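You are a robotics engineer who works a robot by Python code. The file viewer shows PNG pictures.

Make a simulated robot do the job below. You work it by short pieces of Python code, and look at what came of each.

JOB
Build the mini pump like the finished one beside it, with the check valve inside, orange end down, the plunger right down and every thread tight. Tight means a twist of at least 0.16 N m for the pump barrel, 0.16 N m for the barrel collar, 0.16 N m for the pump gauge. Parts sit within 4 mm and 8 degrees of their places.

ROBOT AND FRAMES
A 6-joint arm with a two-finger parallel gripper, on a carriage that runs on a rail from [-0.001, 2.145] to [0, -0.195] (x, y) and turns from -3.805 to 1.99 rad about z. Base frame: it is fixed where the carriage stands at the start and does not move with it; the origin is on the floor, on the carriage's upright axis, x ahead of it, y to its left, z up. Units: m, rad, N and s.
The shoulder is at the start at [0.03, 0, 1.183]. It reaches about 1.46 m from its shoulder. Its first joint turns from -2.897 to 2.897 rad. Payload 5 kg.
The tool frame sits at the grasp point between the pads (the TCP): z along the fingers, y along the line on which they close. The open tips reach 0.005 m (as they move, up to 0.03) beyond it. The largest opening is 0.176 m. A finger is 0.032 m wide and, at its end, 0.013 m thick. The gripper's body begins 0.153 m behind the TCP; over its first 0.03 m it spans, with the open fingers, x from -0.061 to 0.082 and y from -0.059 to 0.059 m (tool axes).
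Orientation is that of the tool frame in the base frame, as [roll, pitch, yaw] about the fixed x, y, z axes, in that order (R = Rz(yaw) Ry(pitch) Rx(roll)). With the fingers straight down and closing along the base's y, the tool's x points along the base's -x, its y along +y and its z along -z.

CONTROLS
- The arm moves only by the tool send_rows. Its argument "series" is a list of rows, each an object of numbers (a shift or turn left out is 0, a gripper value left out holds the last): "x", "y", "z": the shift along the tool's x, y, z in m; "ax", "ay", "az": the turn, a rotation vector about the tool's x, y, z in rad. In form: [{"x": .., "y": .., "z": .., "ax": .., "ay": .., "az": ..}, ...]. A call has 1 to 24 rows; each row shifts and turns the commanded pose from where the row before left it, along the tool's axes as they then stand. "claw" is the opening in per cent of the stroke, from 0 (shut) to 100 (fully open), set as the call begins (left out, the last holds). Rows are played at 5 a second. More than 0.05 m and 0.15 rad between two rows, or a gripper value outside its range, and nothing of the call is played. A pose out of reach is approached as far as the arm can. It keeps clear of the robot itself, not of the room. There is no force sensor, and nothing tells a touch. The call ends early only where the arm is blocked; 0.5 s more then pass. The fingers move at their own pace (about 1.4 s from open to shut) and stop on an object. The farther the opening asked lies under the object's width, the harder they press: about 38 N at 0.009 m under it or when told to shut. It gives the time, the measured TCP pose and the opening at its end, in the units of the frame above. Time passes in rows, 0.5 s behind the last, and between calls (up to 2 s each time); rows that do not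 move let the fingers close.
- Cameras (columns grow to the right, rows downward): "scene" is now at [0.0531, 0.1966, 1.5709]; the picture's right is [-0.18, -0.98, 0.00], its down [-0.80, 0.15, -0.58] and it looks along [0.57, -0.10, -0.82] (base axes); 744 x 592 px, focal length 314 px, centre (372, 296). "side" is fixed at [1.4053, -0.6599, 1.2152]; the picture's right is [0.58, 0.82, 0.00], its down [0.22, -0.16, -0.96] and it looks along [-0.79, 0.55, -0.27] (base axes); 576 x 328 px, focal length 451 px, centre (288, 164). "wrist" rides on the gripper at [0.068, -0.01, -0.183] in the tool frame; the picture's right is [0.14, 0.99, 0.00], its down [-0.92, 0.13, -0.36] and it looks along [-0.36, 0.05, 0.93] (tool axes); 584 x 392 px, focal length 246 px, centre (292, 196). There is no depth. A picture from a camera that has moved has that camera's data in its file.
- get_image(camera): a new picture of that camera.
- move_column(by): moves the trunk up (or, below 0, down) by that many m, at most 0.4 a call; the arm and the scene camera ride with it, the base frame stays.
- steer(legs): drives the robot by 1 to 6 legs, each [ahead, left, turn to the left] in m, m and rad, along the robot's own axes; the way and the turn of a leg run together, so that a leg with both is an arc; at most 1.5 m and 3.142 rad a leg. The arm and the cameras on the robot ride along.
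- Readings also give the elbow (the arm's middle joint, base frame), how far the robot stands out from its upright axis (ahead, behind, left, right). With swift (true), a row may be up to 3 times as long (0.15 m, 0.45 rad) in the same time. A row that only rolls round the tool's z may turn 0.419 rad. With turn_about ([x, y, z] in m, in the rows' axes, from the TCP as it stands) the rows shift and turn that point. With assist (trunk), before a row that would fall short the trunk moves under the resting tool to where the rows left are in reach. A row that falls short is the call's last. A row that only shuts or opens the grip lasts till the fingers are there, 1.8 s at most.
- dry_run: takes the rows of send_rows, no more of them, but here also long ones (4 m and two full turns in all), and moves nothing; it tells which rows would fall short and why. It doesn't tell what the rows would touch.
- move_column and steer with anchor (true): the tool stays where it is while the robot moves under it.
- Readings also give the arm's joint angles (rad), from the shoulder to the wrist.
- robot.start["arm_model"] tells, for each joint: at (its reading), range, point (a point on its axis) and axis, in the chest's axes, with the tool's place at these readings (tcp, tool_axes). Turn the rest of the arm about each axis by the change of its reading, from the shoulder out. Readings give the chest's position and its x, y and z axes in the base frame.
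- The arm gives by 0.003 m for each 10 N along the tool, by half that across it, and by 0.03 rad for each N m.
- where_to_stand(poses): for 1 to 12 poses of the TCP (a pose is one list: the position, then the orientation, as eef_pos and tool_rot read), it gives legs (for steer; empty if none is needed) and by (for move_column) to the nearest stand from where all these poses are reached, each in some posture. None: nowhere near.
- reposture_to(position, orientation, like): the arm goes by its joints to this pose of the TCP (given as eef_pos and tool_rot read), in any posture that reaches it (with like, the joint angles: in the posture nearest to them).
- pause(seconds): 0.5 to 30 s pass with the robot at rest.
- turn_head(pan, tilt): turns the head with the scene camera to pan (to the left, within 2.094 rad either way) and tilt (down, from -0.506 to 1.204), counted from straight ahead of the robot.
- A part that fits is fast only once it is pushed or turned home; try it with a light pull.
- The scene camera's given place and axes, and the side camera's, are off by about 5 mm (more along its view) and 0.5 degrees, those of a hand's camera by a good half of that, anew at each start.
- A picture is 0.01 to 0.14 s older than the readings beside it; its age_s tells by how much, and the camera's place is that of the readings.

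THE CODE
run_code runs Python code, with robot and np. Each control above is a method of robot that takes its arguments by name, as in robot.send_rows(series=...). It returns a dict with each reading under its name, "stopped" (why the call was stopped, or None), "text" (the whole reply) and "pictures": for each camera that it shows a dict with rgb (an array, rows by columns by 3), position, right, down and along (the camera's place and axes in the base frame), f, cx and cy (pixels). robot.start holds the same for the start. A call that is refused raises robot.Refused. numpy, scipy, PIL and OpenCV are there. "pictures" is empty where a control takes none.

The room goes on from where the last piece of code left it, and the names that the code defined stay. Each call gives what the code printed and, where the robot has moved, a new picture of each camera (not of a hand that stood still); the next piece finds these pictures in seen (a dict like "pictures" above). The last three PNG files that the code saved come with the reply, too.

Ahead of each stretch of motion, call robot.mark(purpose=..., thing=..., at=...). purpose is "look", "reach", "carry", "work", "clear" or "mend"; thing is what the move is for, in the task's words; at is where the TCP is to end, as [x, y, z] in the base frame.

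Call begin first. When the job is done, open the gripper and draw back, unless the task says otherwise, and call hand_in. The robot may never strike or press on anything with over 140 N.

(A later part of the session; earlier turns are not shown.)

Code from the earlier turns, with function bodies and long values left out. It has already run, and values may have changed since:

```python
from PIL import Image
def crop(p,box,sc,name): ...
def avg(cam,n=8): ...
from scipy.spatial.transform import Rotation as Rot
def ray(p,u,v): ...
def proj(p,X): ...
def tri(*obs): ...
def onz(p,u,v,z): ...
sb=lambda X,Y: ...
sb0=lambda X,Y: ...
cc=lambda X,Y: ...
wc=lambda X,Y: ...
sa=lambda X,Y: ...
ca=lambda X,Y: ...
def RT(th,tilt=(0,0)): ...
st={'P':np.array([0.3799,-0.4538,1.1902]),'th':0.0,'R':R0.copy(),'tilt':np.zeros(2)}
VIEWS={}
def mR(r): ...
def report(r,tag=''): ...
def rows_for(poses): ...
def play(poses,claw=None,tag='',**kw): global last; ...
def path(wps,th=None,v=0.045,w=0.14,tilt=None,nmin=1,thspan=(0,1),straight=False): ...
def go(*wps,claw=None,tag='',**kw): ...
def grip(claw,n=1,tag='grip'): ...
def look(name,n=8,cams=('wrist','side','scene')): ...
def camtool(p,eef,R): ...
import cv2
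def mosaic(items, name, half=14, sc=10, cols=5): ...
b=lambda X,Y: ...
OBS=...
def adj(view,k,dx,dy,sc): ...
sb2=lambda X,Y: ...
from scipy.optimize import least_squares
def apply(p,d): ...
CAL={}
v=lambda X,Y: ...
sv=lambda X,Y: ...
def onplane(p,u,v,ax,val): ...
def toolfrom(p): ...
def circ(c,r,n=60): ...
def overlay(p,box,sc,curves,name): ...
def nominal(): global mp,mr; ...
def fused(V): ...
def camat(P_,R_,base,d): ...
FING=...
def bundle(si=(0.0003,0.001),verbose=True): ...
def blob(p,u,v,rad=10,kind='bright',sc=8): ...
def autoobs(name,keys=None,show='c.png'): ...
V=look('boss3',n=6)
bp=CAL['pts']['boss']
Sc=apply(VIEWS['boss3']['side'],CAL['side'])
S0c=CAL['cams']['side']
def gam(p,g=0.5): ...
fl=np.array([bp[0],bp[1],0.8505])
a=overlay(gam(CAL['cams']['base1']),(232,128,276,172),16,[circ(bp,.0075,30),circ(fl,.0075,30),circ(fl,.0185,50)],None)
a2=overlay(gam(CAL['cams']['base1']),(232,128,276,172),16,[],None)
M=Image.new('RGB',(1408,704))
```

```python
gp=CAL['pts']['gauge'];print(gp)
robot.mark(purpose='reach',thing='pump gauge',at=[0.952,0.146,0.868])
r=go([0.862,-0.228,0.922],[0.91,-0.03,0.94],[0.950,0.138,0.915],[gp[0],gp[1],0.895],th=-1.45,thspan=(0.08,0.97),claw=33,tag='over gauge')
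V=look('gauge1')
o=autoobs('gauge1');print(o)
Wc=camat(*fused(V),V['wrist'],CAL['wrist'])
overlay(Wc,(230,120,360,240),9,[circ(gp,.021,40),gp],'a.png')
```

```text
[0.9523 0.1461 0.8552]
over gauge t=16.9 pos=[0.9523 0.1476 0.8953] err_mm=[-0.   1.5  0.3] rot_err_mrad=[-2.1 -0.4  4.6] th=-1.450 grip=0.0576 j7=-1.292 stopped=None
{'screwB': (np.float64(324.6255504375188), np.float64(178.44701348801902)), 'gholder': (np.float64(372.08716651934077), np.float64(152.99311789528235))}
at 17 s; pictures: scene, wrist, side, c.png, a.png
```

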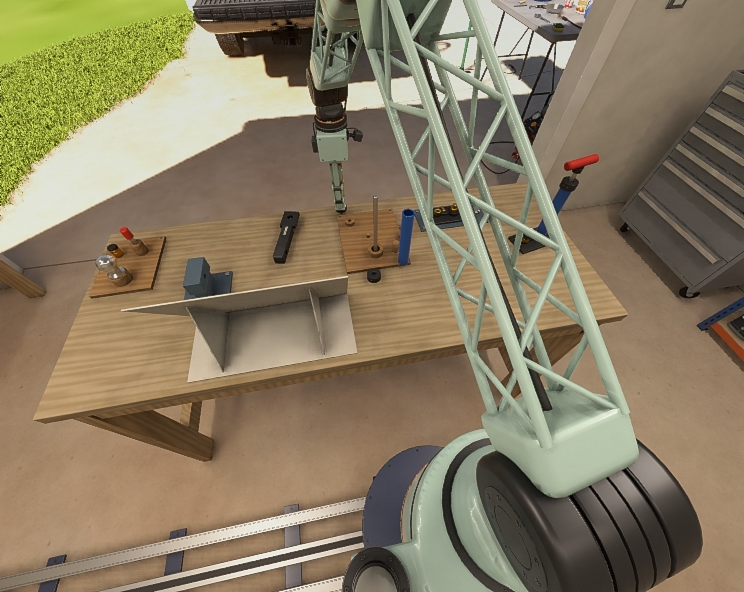

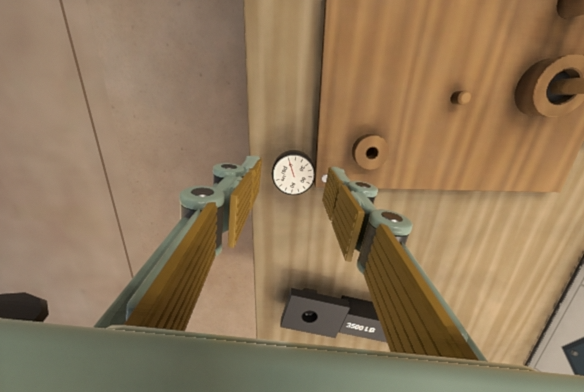

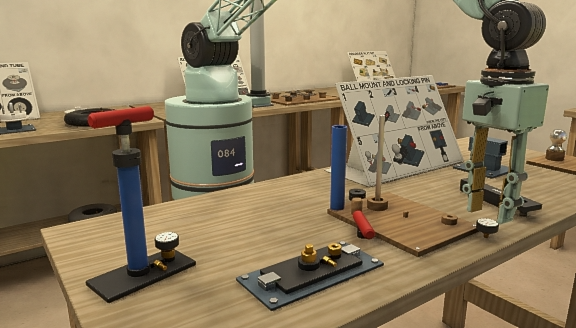

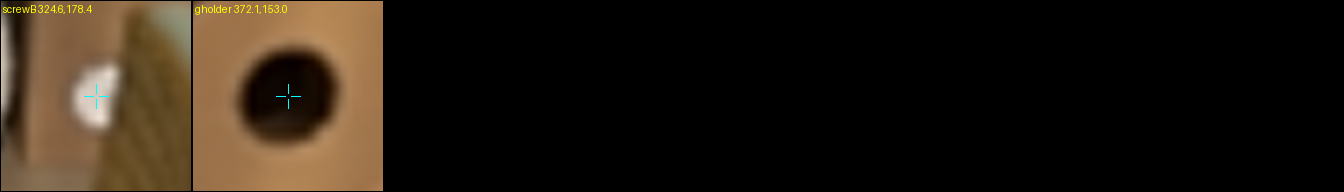

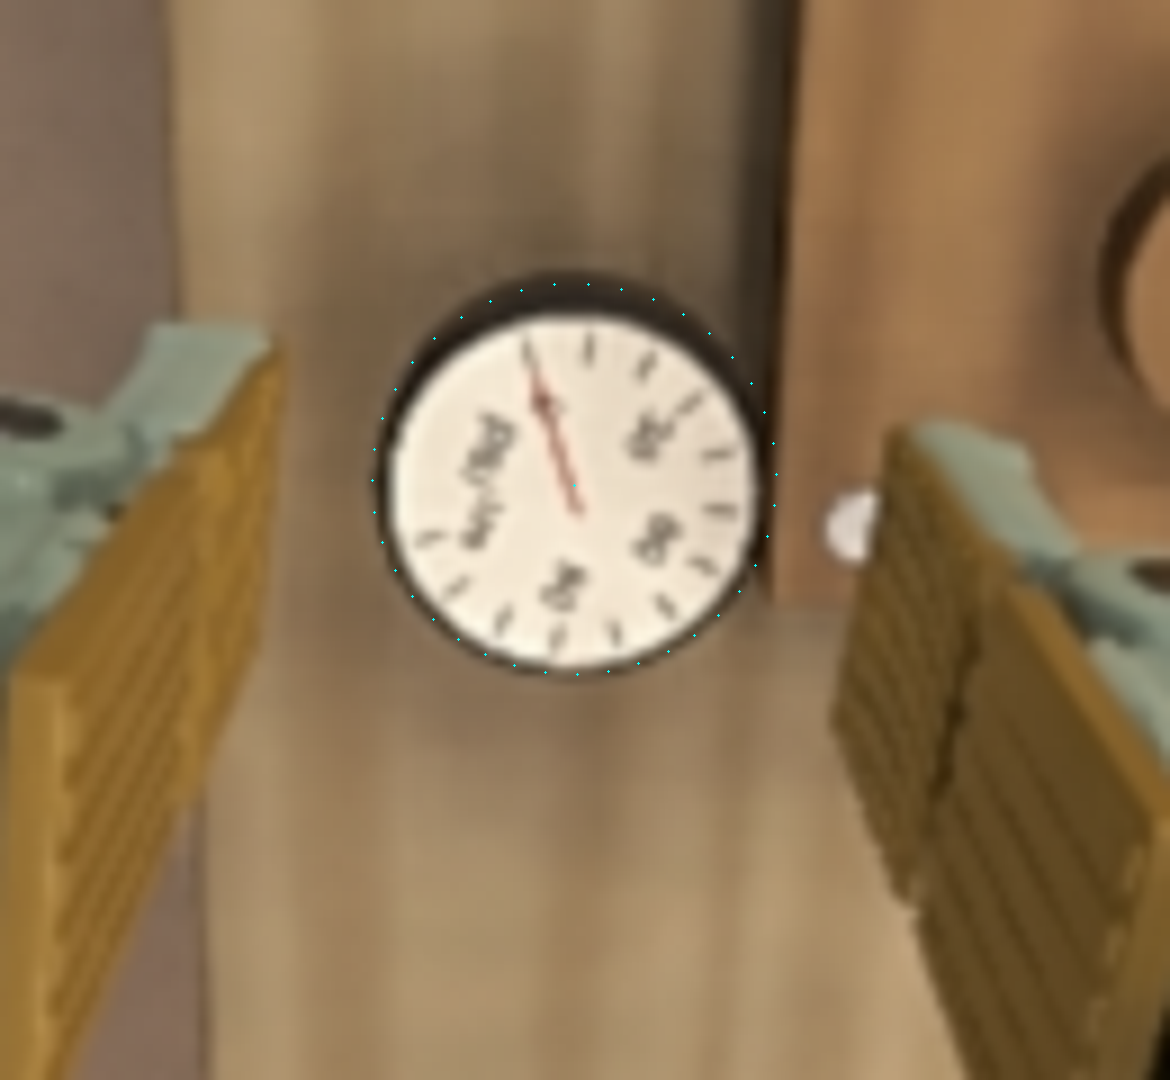

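```python
def rectify(c,X,half,res=0.0001):
    n=int(2*half/res);g=(np.arange(n)+.5)*res-half;xx,yy=np.meshgrid(g,g)
    q=proj(c,np.stack([X[0]+xx,X[1]+yy,np.full_like(xx,X[2])],-1))-0.5
    return cv2.remap(c['rgb'].astype(np.float32),q[...,0].astype(np.float32),q[...,1].astype(np.float32),cv2.INTER_CUBIC),xx,yy
def dial(c,X):
    t,xx,yy=rectify(c,X,0.026);g=t[...,2];rr=np.hypot(xx,yy)
    hi=np.median(g[rr<.015]);m=(g>hi*0.62).astype(np.uint8)
    cs,_=cv2.findContours(m,cv2.RETR_EXTERNAL,cv2.CHAIN_APPROX_NONE);k=max(cs,key=cv2.contourArea)[:,0]
    px,py=xx[k[:,1],k[:,0]],yy[k[:,1],k[:,0]]
    so=least_squares(lambda a:np.hypot(px-a[0],py-a[1])-a[2],[0,0,.019],loss='cauchy',f_scale=0.0002,x_scale=1e-3)
    return np.array([X[0]+so.x[0],X[1]+so.x[1],X[2]]),so.x[2]
OBS['gauge1']={'gholder':o['gholder'],'screwB':(230+862/9,120+526/9)}
g_=lambda X,Y:(230+X/9,120+Y/9)
FING+= [('gauge1','wrist',1,-1,*g_(288,345)),('gauge1','wrist',1,1,*g_(890,428)),('gauge1','wrist',-1,1,*g_(830,722))]
for nm in ('base1','valve1','valve2','gauge1'):
    c=CAL['cams'].get(nm,Wc);X,rad=dial(c,gp);print(nm,X,rad,proj(c,X),OBS[nm].get('gauge'));OBS[nm]['gauge']=tuple(proj(c,X))
sol=bundle((0.0006,0.0012))
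T=CAL['T']['gauge1'];print('gauge in tool',T[1].T@(CAL['pts']['gauge']-T[0]))
```

```text
base1 [0.9531 0.1468 0.8552] 0.01926514522551237 [538.1204 263.1807] (538.2, 262.7)
valve1 [0.9527 0.1465 0.8552] 0.018882539289169817 [436.1046 204.3183] (435.625, 203.75)
valve2 [0.9526 0.1463 0.8552] 0.01881992200256355 [455.3731 215.0454] None
gauge1 [0.9526 0.1473 0.8552] 0.01885432552142184 [293.5419 175.2362] None
cost 34.76924078170193 n 140 finger [-0.1219 -0.3172  0.3603]
side [ 0.   0.2 -3.3  0.4 -2.2  4.2] +- [1.8 2.8 1.7 3.  2.  2.2]
scene [-1.9 -0.1  5.1  2.8 -2.8  5.5] +- [2.7 3.  2.7 2.8 2.5 2.1]
wrist [-1.7  1.8  2.1 -3.1  3.8 -2.5] +- [0.5 0.8 2.  1.8 1.8 1.7]
base1 [-0.7 -0.2  0.1 -0.3 -0.   0.7] [ 0.8685 -0.1901  0.9408] [0.6 4.4 4.8]
valve1 [-0.8  0.4  0.7  0.3  0.5 -0.1] [0.9432 0.0027 0.8972] [-4.6  5.6  1.7]
start [-0.   0.4  0.1  0.4 -0.2  1.3] [ 0.3799 -0.4533  1.1905] [ 0.9 -0.3  0.5]
valve2 [ 0.2  0.5 -0.4  0.2 -0.2 -0.2] [0.9462 0.0041 0.8653] [-0.   2.7  2. ]
boss1 [ 0.7 -0.6 -0.2 -0.4 -0.1 -0.5] [ 0.8585 -0.2351  0.9132] [1.2 2.1 2.5]
boss3 [ 0.5 -0.1 -0.2  0.2 -0.1 -0.7] [ 0.8593 -0.2337  0.8918] [-3.4 -2.3  2.3]
gauge1 [ 0.  -0.3  0.  -0.1  0.  -0.1] [0.9529 0.1472 0.8953] [-2.3 -0.8  3.6]
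barreltop [ 0.6776 -0.011   1.0249] {}
bc [ 0.9282 -0.0336  0.8344] {'base1': [0.3, 0.6]}
bolt1 [ 0.8167 -0.3352  0.8314] {}
bolt2 [ 0.9027 -0.3353  0.8313] {}
bolt3 [ 0.8164 -0.1192  0.8321] {}
bolt4 [ 0.9021 -0.1191  0.8318] {'scene': [0.1, -0.6]}
boss [ 0.8593 -0.2345  0.8635] {}
collar [0.6391 0.0878 0.8436] {}
fc1 [ 0.9144 -0.3466  0.8273] {}
fc2 [ 0.8053 -0.3466  0.8264] {}
fc3 [ 0.9135 -0.1075  0.8267] {}
fc4 [ 0.8047 -0.1075  0.826 ] {}
fgauge [ 0.6875 -0.4182  0.8766] {}
gauge [0.9525 0.1467 0.8553] {}
gholder [0.8793 0.1256 0.8479] {}
holder [0.7289 0.0654 0.8548] {}
peg [0.8039 0.0754 0.8449] {}
port [ 0.8589 -0.1766  0.8581] {}
rodtop [0.7282 0.0665 1.0485] {}
screwA [ 0.9188 -0.0245  0.8343] {}
screwB [0.919  0.1555 0.8347] {}
valve [0.9462 0.0045 0.8475] {}
gauge in tool [0.0004 0.0004 0.04  ]
at 17 s; pictures: none, as the robot has not moved
```

```python
def toolcam(p):
    q=camat(np.zeros(3),np.eye(3),p,CAL['wrist']);return q
def dial_tool(V,z):
    c=toolcam(V['wrist']);return dial(c,np.array([0,0,z]))
r=go([0.9527,0.1462,0.8668],v=0.012,tag='down')
V=look('gauge2',n=6)
zt=fused(V)[0][2]-CAL['pts']['gauge'][2];print(zt,dial_tool(V,zt))
crop(V['side'],(450,185,530,255),12,'a.png')
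```

```text
down t=18.1 pos=[0.9509 0.1474 0.8668] err_mm=[-1.8  1.2  0. ] rot_err_mrad=[-0.9  0.7  2.6] th=-1.450 grip=0.0576 j7=-1.293 stopped=None
0.011773219371252419 (array([ 0.0004, -0.0008,  0.0118]), np.float64(0.018775247741703253))
at 18 s; pictures: scene, wrist, side, a.png
```

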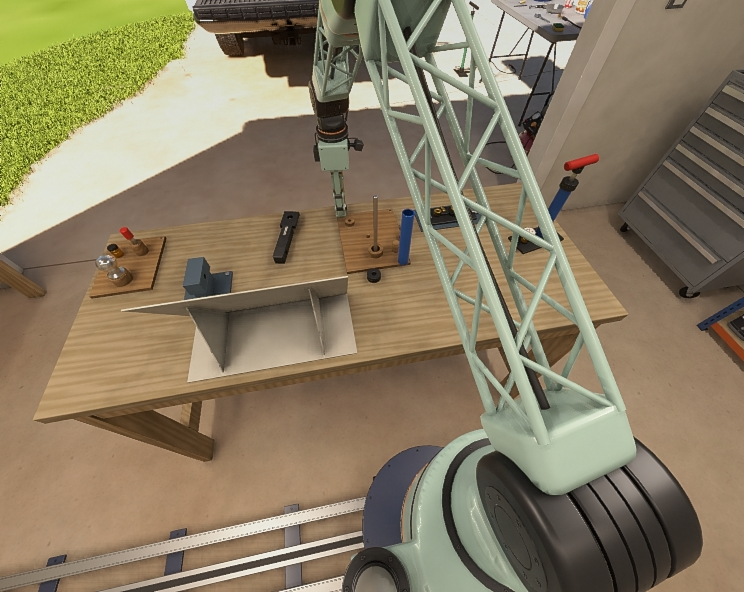

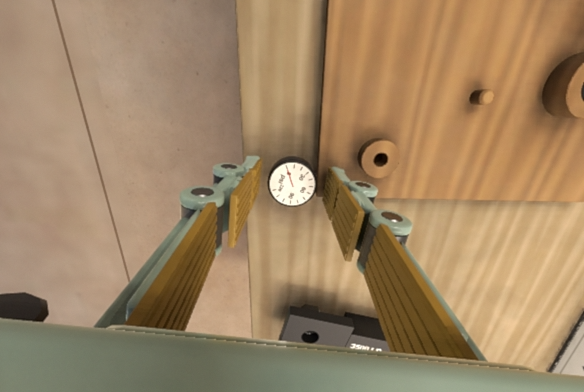

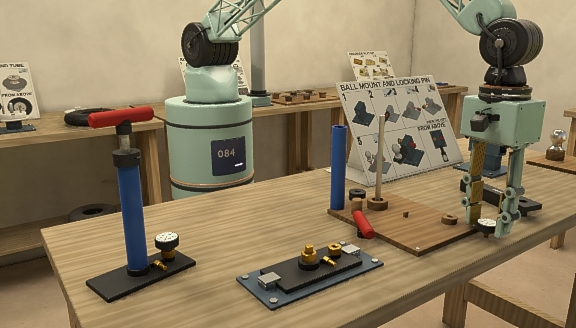

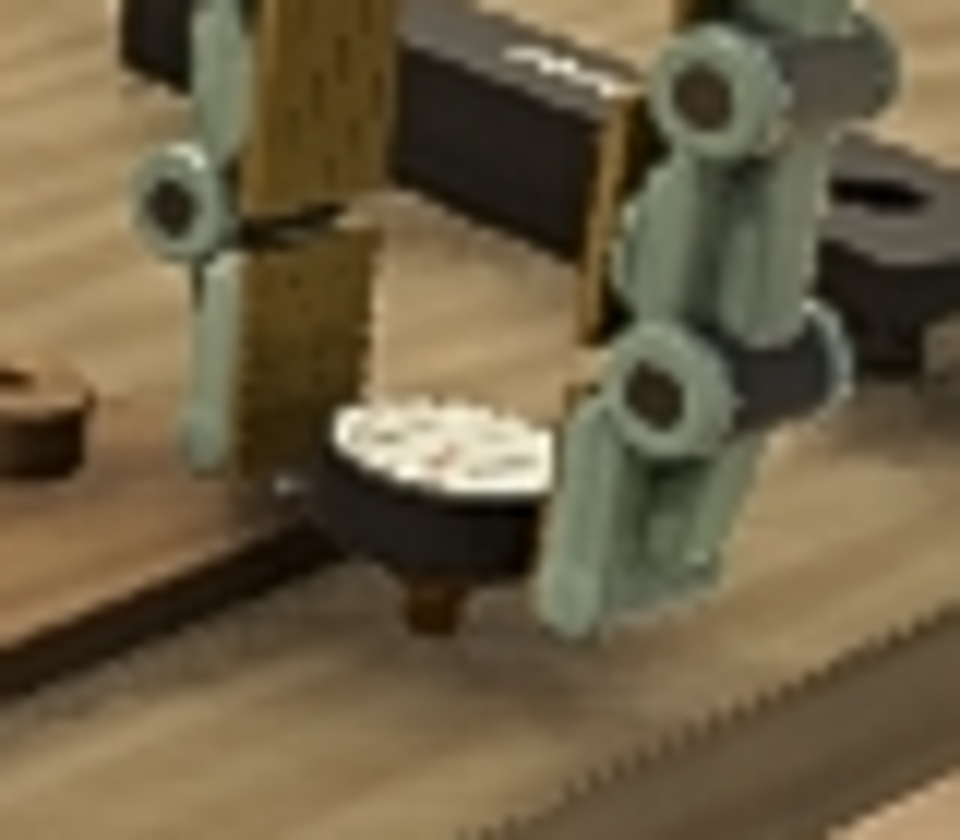

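```python
r=go([0.9533,0.1461,0.8668],claw=21,nmin=2,tag='close')
V=look('gauge3',n=6)
print(dial_tool(V,0.0118))
crop(V['side'],(450,185,530,255),12,'a.png');crop(V['wrist'],(240,140,350,230),9,'b.png')
```

```text
close t=19.0 pos=[0.954  0.1466 0.8671] err_mm=[0.7 0.5 0.3] rot_err_mrad=[-0.9  0.7  2.6] th=-1.450 grip=0.0417 j7=-1.293 stopped=None
(array([ 0.0004, -0.    ,  0.0118]), np.float64(0.01875185104120372))
at 19 s; pictures: scene, wrist, side, a.png, b.png
```

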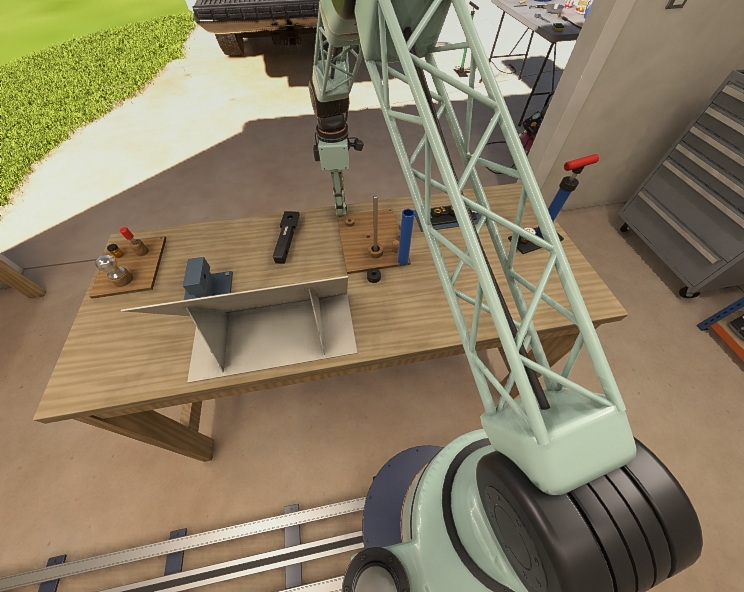

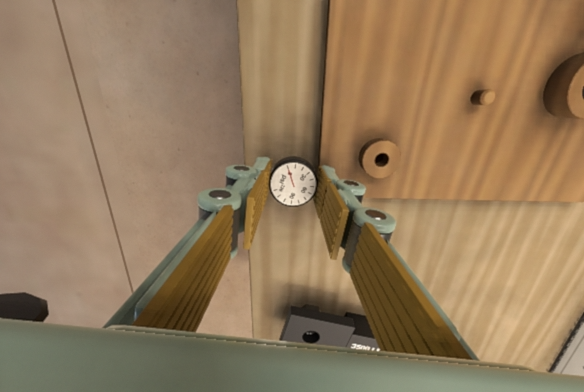

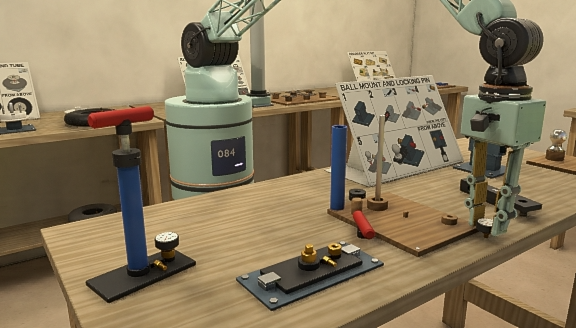

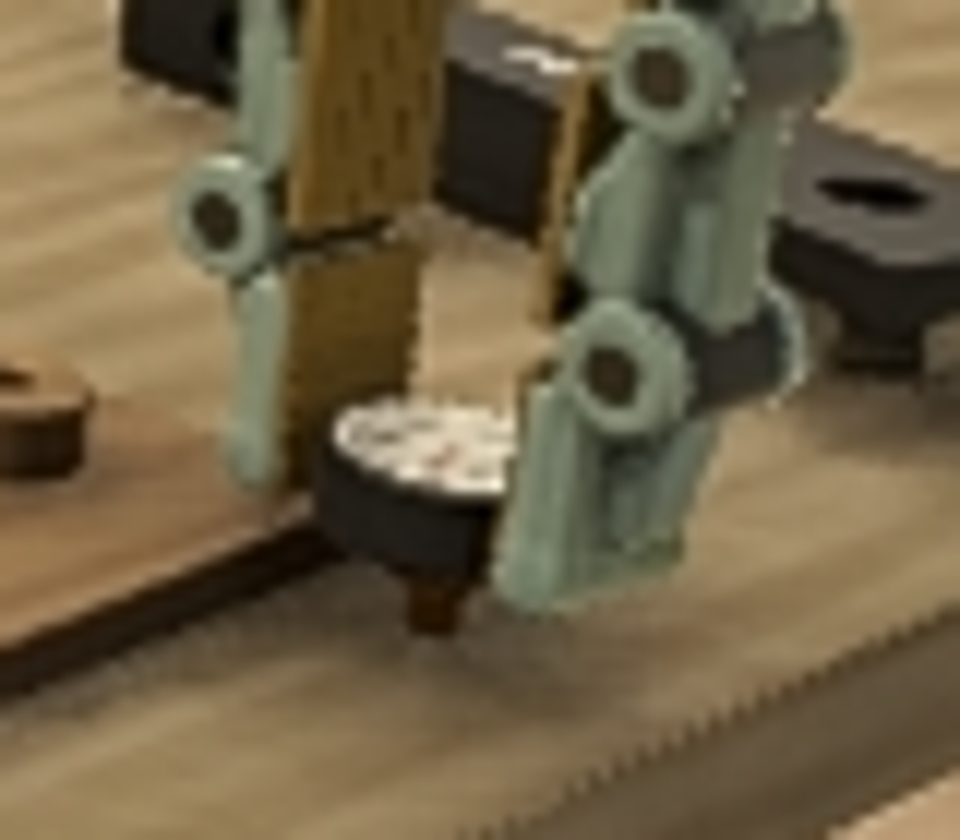

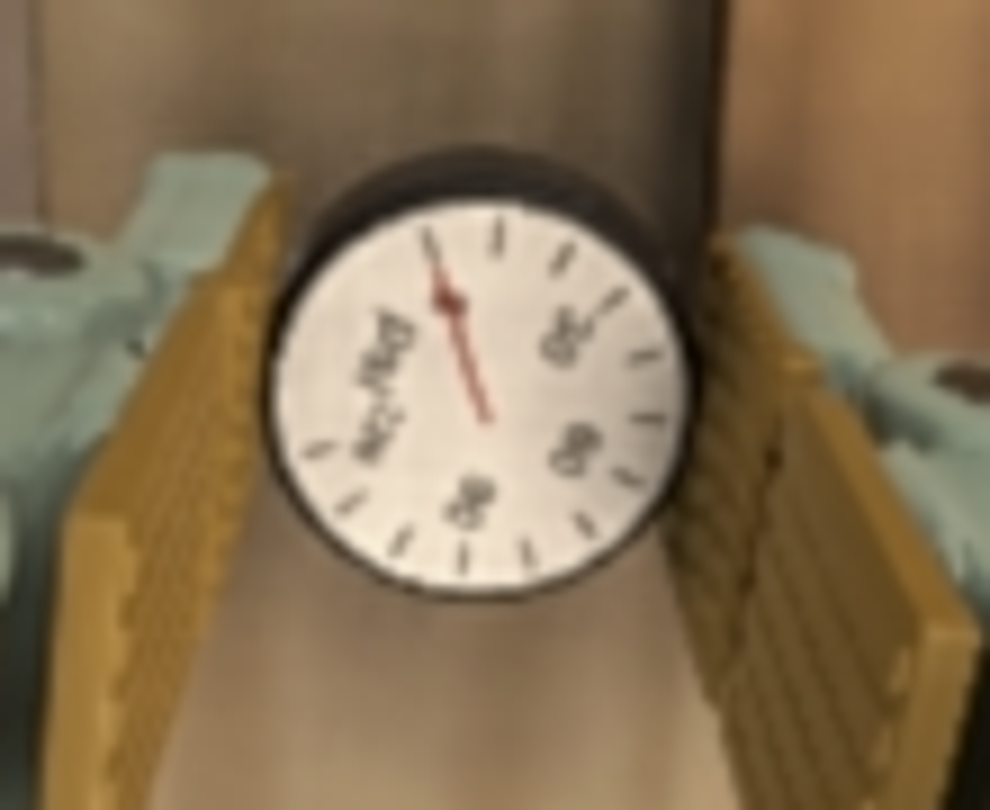

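```python
pp=CAL['pts']['port']
robot.mark(purpose='carry',thing='pump gauge',at=[0.859,-0.177,0.90])
r=go([0.951,0.138,0.905],[0.91,-0.02,0.94],[0.861,-0.170,0.925],[0.8588,-0.1764,0.9065],th=-2.72,thspan=(0.06,0.92),tag='over port')
V=look('port1')
o=autoobs('port1',keys=['bolt1','bolt2','bolt3','bolt4','screwA']);print(o)
print(dial_tool(V,0.0118))
Sc=apply(V['side'],CAL['side'])
overlay(gam(Sc,.8),(310,215,360,265),20,[circ(pp,.012,40),circ(pp,.005,20)],'a.png')
```

```text
over port t=22.1 pos=[ 0.8592 -0.1746  0.9069] err_mm=[0.4 1.8 0.4] rot_err_mrad=[-1.4 -1.6  2.6] th=-2.720 grip=0.0417 j7=-2.929 stopped=None
{'bolt1': (np.float64(448.0437565254283), np.float64(162.5379653014238)), 'bolt2': (np.float64(443.2525011082557), np.float64(76.64019648228613)), 'bolt4': (np.float64(228.9156269368922), np.float64(140.3950089819125)), 'screwA': (np.float64(136.84280839960346), np.float64(150.3900567201995))}
(array([0.0002, 0.0001, 0.0118]), np.float64(0.018888005971378904))
at 22 s; pictures: scene, wrist, side, c.png, a.png
```

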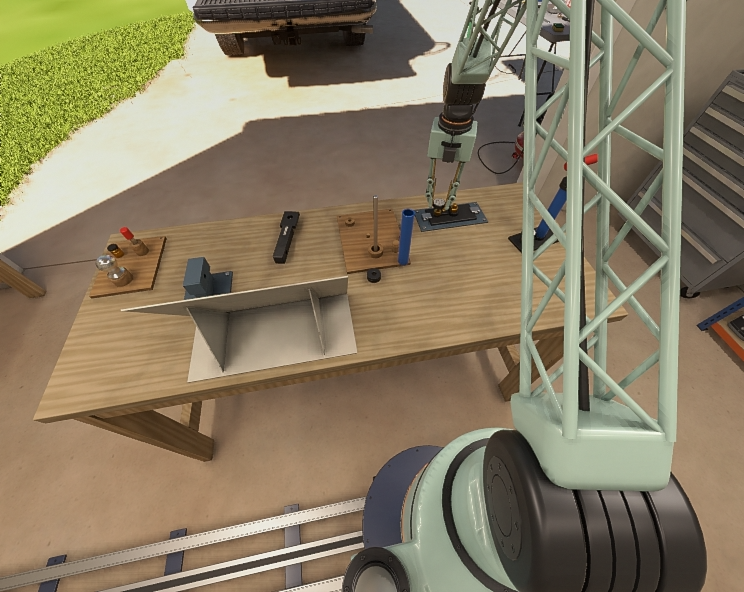

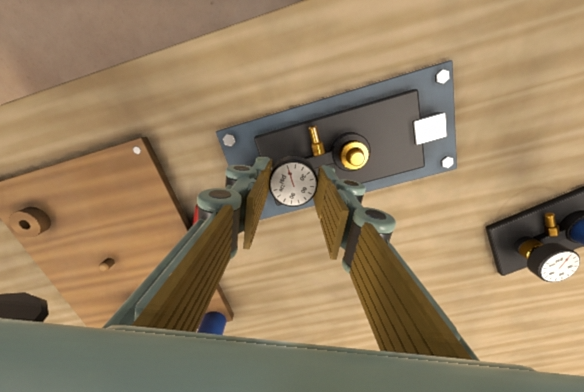

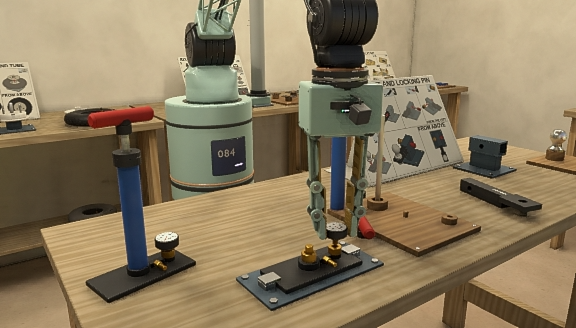

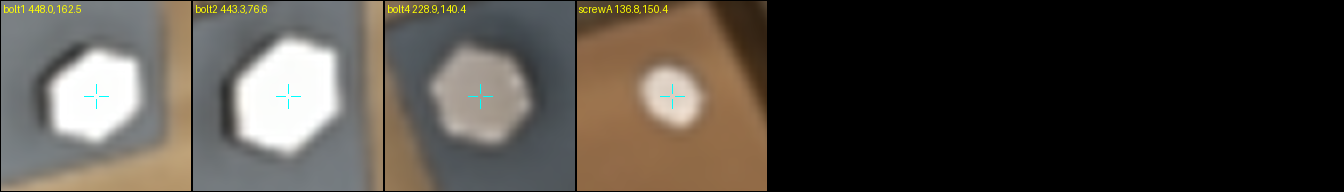

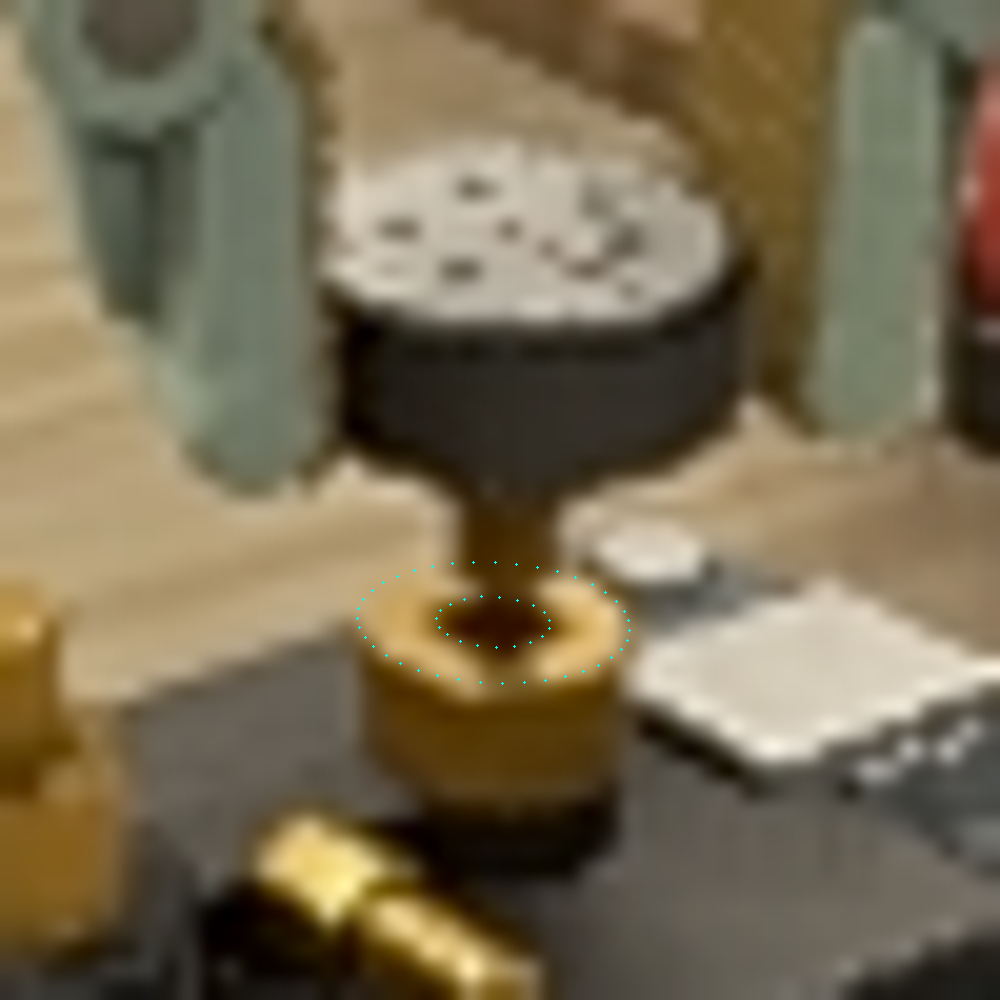

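```python
OBS['port1']=o
c=camat(*fused(V),V['wrist'],CAL['wrist'])
X,rad=dial(c,CAL['pts']['fgauge']);OBS['port1']['fgauge']=tuple(proj(c,X));print(X,rad)
q=blob(V['wrist'],*proj(c,CAL['pts']['gholder']),9,'dark');print(q)
if q:OBS['port1']['gholder']=q
sol=bundle((0.0006,0.0012))
T=CAL['T']['port1'];gt,_=dial_tool(V,0.0118);print(gt)
print('stem',T[0]+T[1]@np.array([gt[0],gt[1],0.0446]),'port',CAL['pts']['port'])
Sc=apply(V['side'],CAL['side']);print(proj(Sc,T[0]+T[1]@np.array([gt[0],gt[1],0.040])),310+510/20,215+545/20, proj(Sc,T[0]+T[1]@gt),310+530/20,215+240/20)
```

```text
[ 0.6886 -0.4175  0.8766] 0.01913171163703735
(np.float64(24.67414456981442), np.float64(224.74283790155084))
cost 36.65117865772402 n 152 finger [-0.5017 -0.3669  0.3051]
side [ 0.4 -0.4 -2.7 -0.8 -2.3  3.5] +- [1.5 2.6 1.6 2.6 1.8 1.4]
scene [-1.5  0.3  6.1  3.2 -3.1  5. ] +- [2.6 2.9 2.7 2.6 2.3 1.6]
wrist [-1.6  1.5  2.6 -3.7  3.7 -3. ] +- [0.3 0.8 1.9 1.4 1.  1.3]
base1 [-0.7 -0.1  0.1 -0.3 -0.   0.6] [ 0.8685 -0.19    0.9408] [0.5 4.6 4.7]
valve1 [-0.8  0.5  0.7  0.3  0.5 -0.1] [0.9431 0.0028 0.8972] [-4.7  5.8  1.8]
start [-0.   0.3  0.1  0.2 -0.1  1.2] [ 0.3798 -0.4533  1.1904] [ 0.7 -0.1  0.4]
valve2 [ 0.3  0.6 -0.4  0.2 -0.2 -0. ] [0.9462 0.0042 0.8652] [-0.   2.8  2.2]
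boss1 [ 0.8 -0.5 -0.1 -0.3 -0.2 -0.7] [ 0.8585 -0.235   0.9132] [1.2 2.2 2.3]
boss3 [ 0.6  0.  -0.1  0.3 -0.1 -0.8] [ 0.8594 -0.2336  0.8918] [-3.3 -2.1  2.2]
gauge1 [ 0.2 -0.4 -0.  -0.1  0.  -0.1] [0.9531 0.1471 0.8952] [-2.5 -0.9  3.6]
port1 [-0.4 -0.4 -0.1  0.   0.2  0.2] [ 0.8587 -0.1746  0.907 ] [-0.9 -0.8  3.5]
barreltop [ 0.6779 -0.011   1.0243] {}
bc [ 0.9284 -0.0334  0.8342] {'base1': [0.3, 0.6], 'side': [-0.3, 0.5]}
bolt1 [ 0.817  -0.335   0.8313] {}
bolt2 [ 0.903  -0.335   0.8311] {}
bolt3 [ 0.8167 -0.119   0.8318] {}
bolt4 [ 0.9024 -0.1188  0.8316] {'scene': [0.0, -0.6]}
boss [ 0.8596 -0.2343  0.8632] {}
collar [0.6394 0.0877 0.8431] {}
fc1 [ 0.9147 -0.3463  0.8271] {}
fc2 [ 0.8056 -0.3464  0.8261] {}
fc3 [ 0.9138 -0.1073  0.8264] {}
fc4 [ 0.805  -0.1074  0.8257] {}
fgauge [ 0.6882 -0.418   0.8761] {}
gauge [0.9526 0.1468 0.8551] {}
gholder [0.8794 0.1257 0.8475] {}
holder [0.7292 0.0654 0.8543] {}
peg [0.8041 0.0755 0.8445] {}
port [ 0.8592 -0.1764  0.8577] {}
rodtop [0.7284 0.0665 1.0479] {}
screwA [ 0.919  -0.0243  0.834 ] {}
screwB [0.919  0.1556 0.8344] {}
valve [0.9463 0.0046 0.8473] {}
[0.     0.0002 0.0118]
stem [ 0.8587 -0.1749  0.8624] port [ 0.8592 -0.1764  0.8577]
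[335.2811 241.0018] 335.5 242.25 [335.6823 226.2515] 336.5 227.0
at 22 s; pictures: none, as the robot has not moved
```

```python
def pnp(V,keys=('bolt1','bolt2','bolt3','bolt4','screwA'),extra=None,show=None,name='_t'):
    VIEWS[name]=V;o=autoobs(name,keys=list(keys),show=show);del VIEWS[name]
    if extra:o.update(extra)
    P0,Rr=fused(V);ks=list(o);X=np.array([CAL['pts'][k] for k in ks]);U=np.array([o[k] for k in ks])
    def f(d):
        r=[d[:3]/.0006,d[3:]/.0012]
        if ks:r.append(((proj(camat(P0+d[:3],Rot.from_rotvec(d[3:]).as_matrix()@Rr,V['wrist'],CAL['wrist']),X)-U)/.2).ravel())
        return np.concatenate(r)
    so=least_squares(f,np.zeros(6),x_scale=1e-3,loss='soft_l1',f_scale=2);d=so.x
    V['T']=(P0+d[:3],Rot.from_rotvec(d[3:]).as_matrix()@Rr);V['cam']=camat(*V['T'],V['wrist'],CAL['wrist']);V['obs']=o
    print('pnp',ks,'cost',round(so.cost,1),'P',V['T'][0],'-cmd',np.round((V['T'][0]-V['cmd'])*1000,1),'rot',np.round(Rot.from_matrix(V['T'][1]@RT(V['th']).T).as_rotvec()*1000,1))
    return V['T']
r=go([0.8592,-0.1774,0.904],[0.8592,-0.1774,0.8985],v=0.003,tag='seat')
V=look('port2',n=6);pnp(V);print(dial_tool(V,0.0118))
Sc=apply(V['side'],CAL['side']);pp=CAL['pts']['port']
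overlay(gam(Sc,.8),(310,215,360,265),20,[circ(pp,.012,40),circ(pp,.005,20)],'a.png')
```

```text
seat t=23.3 pos=[ 0.8596 -0.1764  0.8988] err_mm=[0.4 1.  0.3] rot_err_mrad=[-0.5  0.2  0.6] th=-2.720 grip=0.0417 j7=-2.932 stopped=None
pnp ['bolt1', 'bolt2', 'bolt4', 'screwA'] cost 1.8 P [ 0.8593 -0.1763  0.8983] -cmd [ 0.1  1.1 -0.2] rot [-0.3  0.1  2.3]
(array([-0.0002,  0.0002,  0.0118]), np.float64(0.018790853000796838))
at 23 s; pictures: scene, wrist, side, a.png
```

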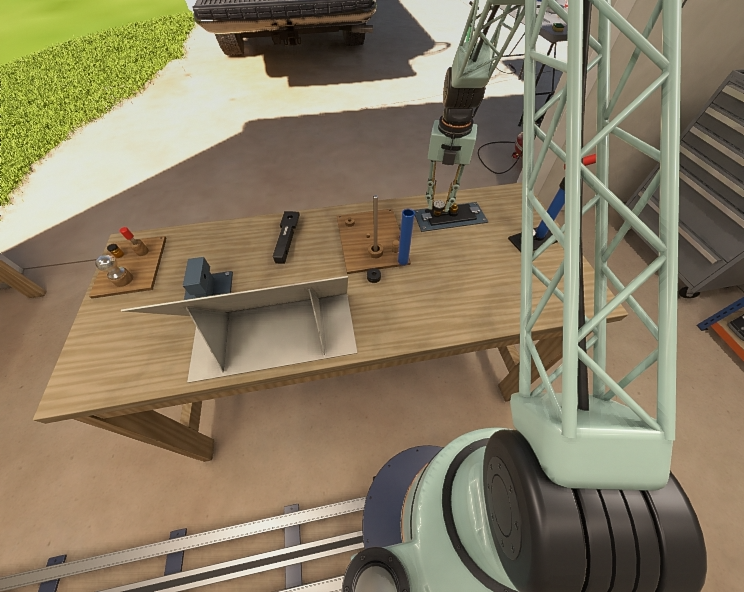

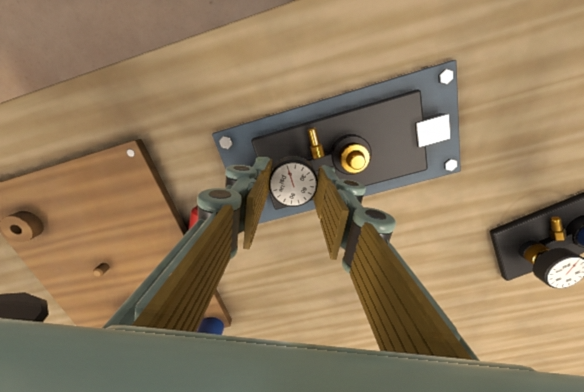

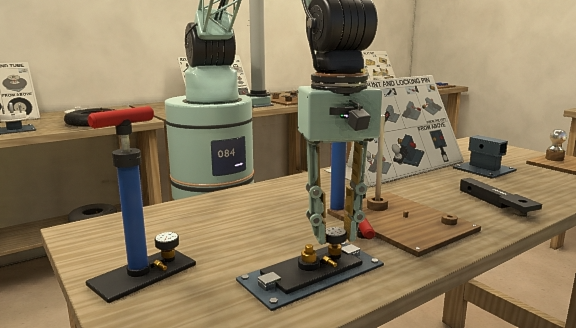

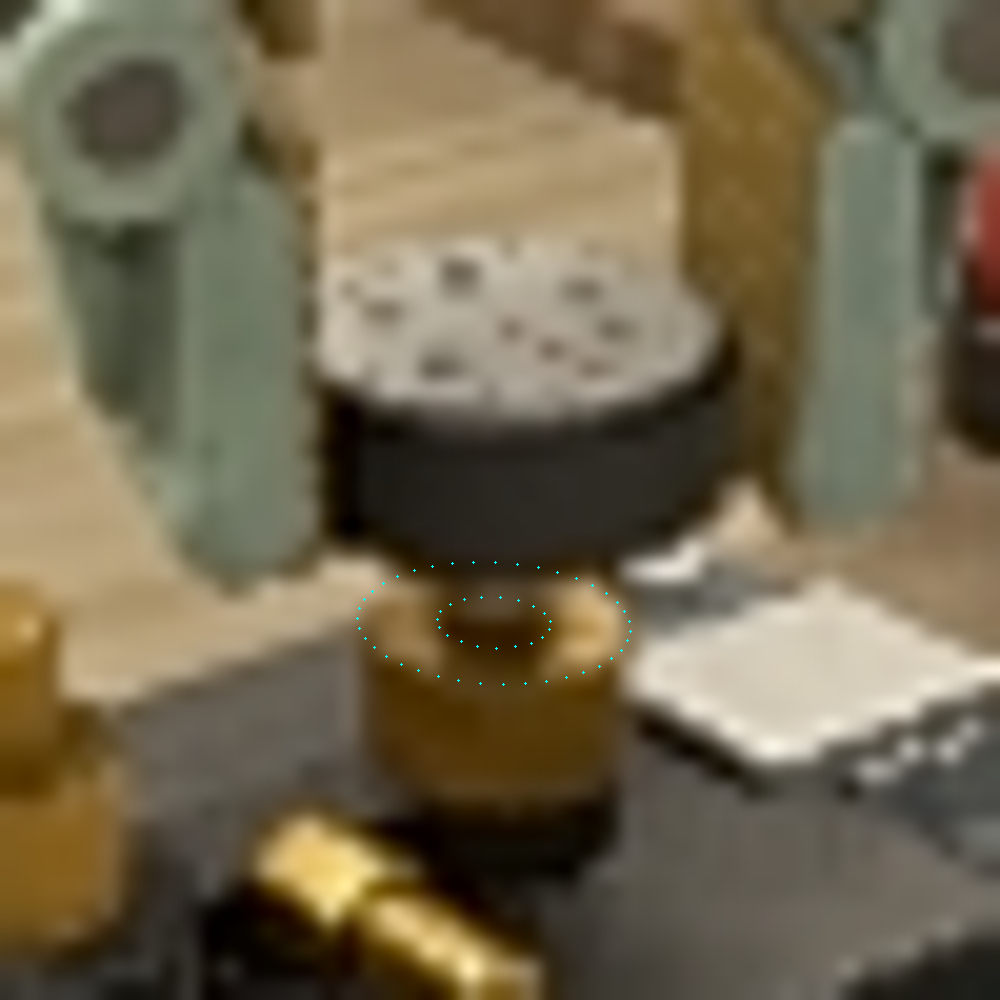

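```python
r=go([0.8592,-0.1770,0.8950],v=0.002,tag='seat2')
V=look('port3',n=6);pnp(V);print(dial_tool(V,0.0118))
```

```text
seat2 t=24.0 pos=[ 0.8599 -0.1754  0.8989] err_mm=[0.7 1.6 3.9] rot_err_mrad=[-1.4 -1.6  0.6] th=-2.720 grip=0.0417 j7=-2.929 stopped=None
pnp ['bolt1', 'bolt2', 'bolt4', 'screwA'] cost 2.2 P [ 0.8595 -0.1762  0.8977] -cmd [0.3 0.8 2.7] rot [-1.6 -0.8  2.2]
(array([0.0003, 0.0002, 0.0118]), np.float64(0.018825616352831868))
at 24 s; pictures: scene, wrist, side
```

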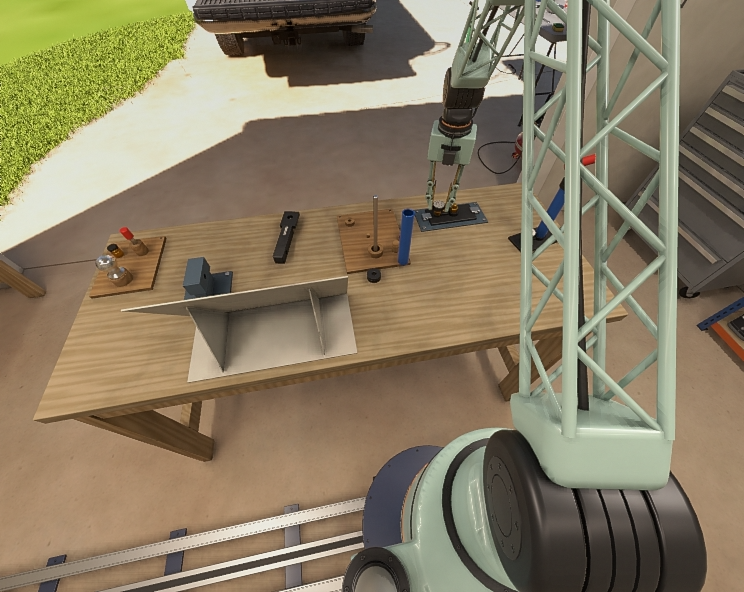

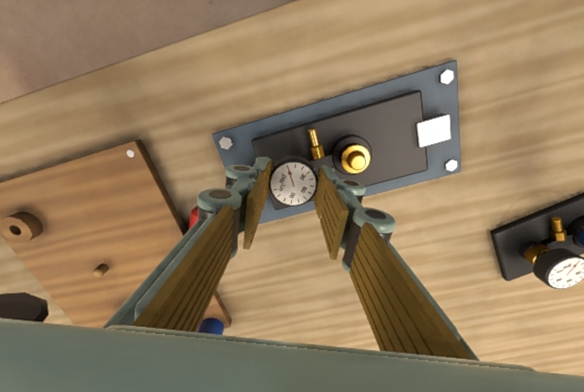

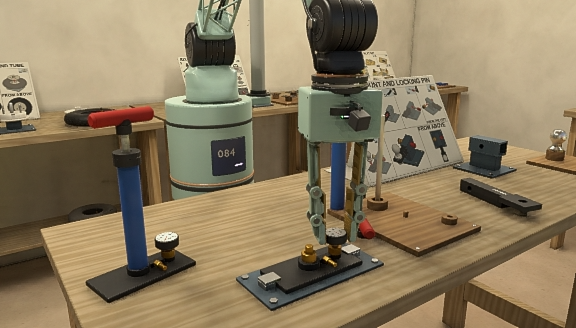

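```python
def needle(V,z=0.0118):
    X,rad=dial_tool(V,z);t,xx,yy=rectify(toolcam(V['wrist']),X,0.02)
    red=t[...,0]/(t[...,1]+1);rr=np.hypot(xx,yy);red=red-np.median(red[rr<.015]);m=(red>0.10)&(rr>.003)&(rr<.014)
    a=np.arctan2((yy*red)[m].sum(),(xx*red)[m].sum())
    print('dial',np.round(X*1000,1),'rad',round(rad*1000,2),'needle in tool',round(a,3),'in world',round((a+V['th']+np.pi)%(2*np.pi)-np.pi,3));return a
def roll(th,step=0.40,claw=None,tag='roll',tail=()):
    n=int(np.ceil(abs(th-st['th'])/step));ths=np.linspace(st['th'],th,n+1)[1:]
    return play([(st['P'].copy(),t,st['tilt']) for t in ths],claw=claw,tag=tag)
needle(V)
robot.mark(purpose='work',thing='pump gauge',at=[0.859,-0.177,0.892])
r=roll(0.3)
V=look('port4',n=6);pnp(V);needle(V)
crop(gam(V['side'],.8),(310,215,360,265),16,'a.png')
```

```text
dial [ 0.3  0.2 11.8] rad 18.83 needle in tool -0.436 in world 3.128
roll t=26.5 pos=[ 0.8604 -0.1769  0.8971] err_mm=[1.2 0.1 2.1] rot_err_mrad=[-6.8 -6.3 -0.6] th=0.300 grip=0.0417 j7=0.099 stopped=None
pnp ['bolt1', 'bolt2', 'bolt3', 'screwA'] cost 0.7 P [ 0.8602 -0.1764  0.8971] -cmd [1.  0.6 2.1] rot [-6.1 -6.1  0.4]
dial [ 0.7  0.  11.8] rad 18.74 needle in tool -0.451 in world -0.151
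at 26 s; pictures: scene, wrist, side, a.png
```

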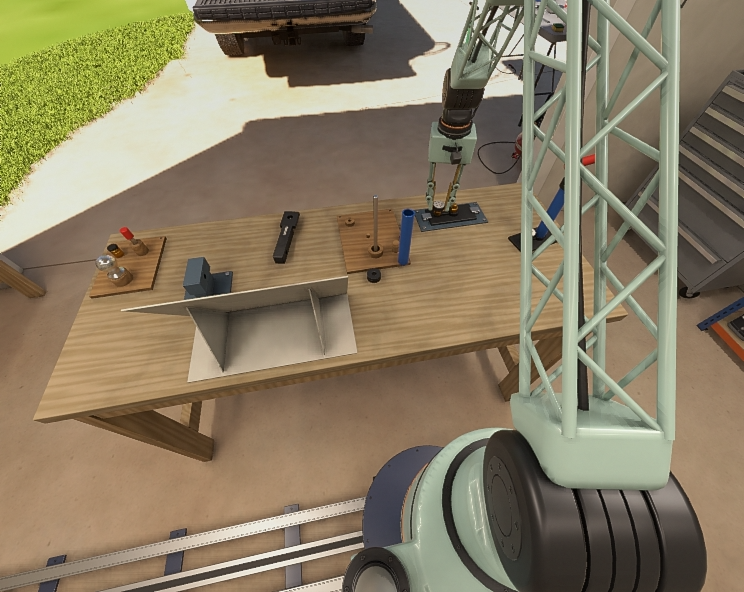

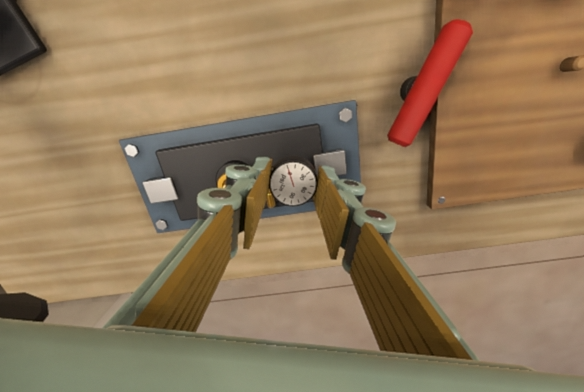

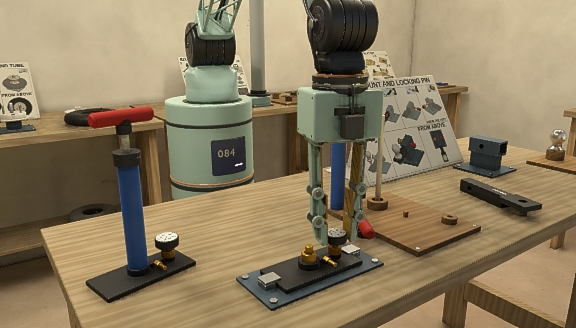

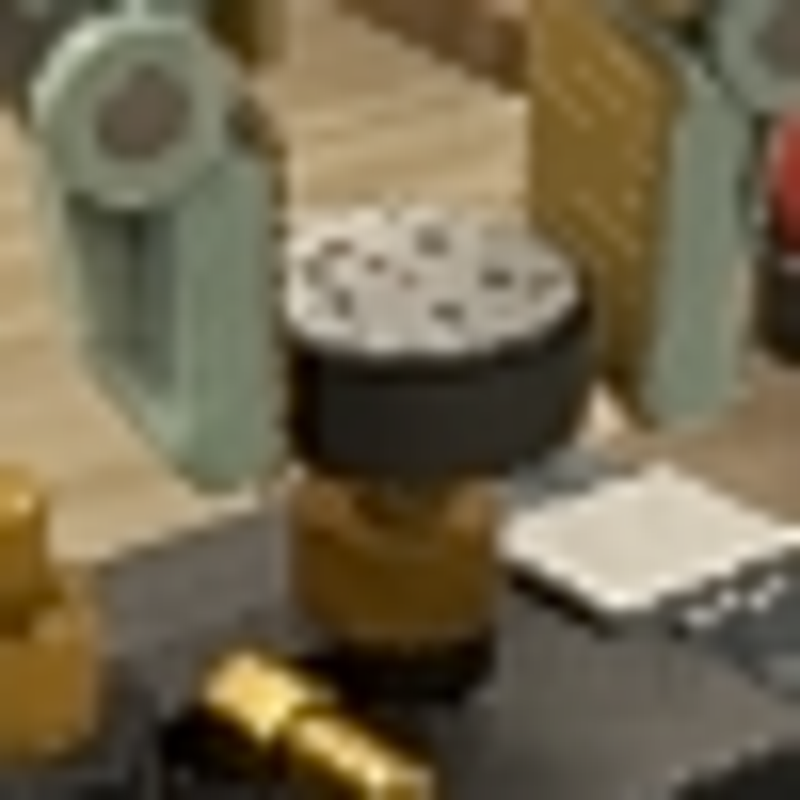

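```python
def screw(th,dz=0.0,dxy=(0,0),step=0.40,claw=None,tag='screw'):
    P=st['P']+np.array([dxy[0],dxy[1],-dz]);t0=st['th'];poses=[]
    if dz or any(dxy): t0+=0.14*np.sign(th-t0);poses.append((P,t0,st['tilt']))
    n=int(np.ceil(abs(th-t0)/step));poses+=[(P,t,st['tilt']) for t in np.linspace(t0,th,n+1)[1:]]
    return play(poses,claw=claw,tag=tag)
r=screw(3.14,dz=0.001)
V=look('port5',n=6);pnp(V);needle(V)
crop(gam(V['side'],.8),(310,215,360,265),16,'a.png')
```

```text
screw t=28.9 pos=[ 0.8598 -0.1765  0.8967] err_mm=[0.6 0.5 2.7] rot_err_mrad=[-0.6  1.   0.4] th=3.140 grip=0.0417 j7=2.932 stopped=None
pnp ['bolt1', 'bolt2', 'bolt4', 'screwA'] cost 3.8 P [ 0.8595 -0.1763  0.8965] -cmd [0.3 0.7 2.5] rot [-1.3  1.4  3.1]
dial [ 0.2 -0.  11.8] rad 18.72 needle in tool -0.401 in world 2.739
at 29 s; pictures: scene, wrist, side, a.png
```

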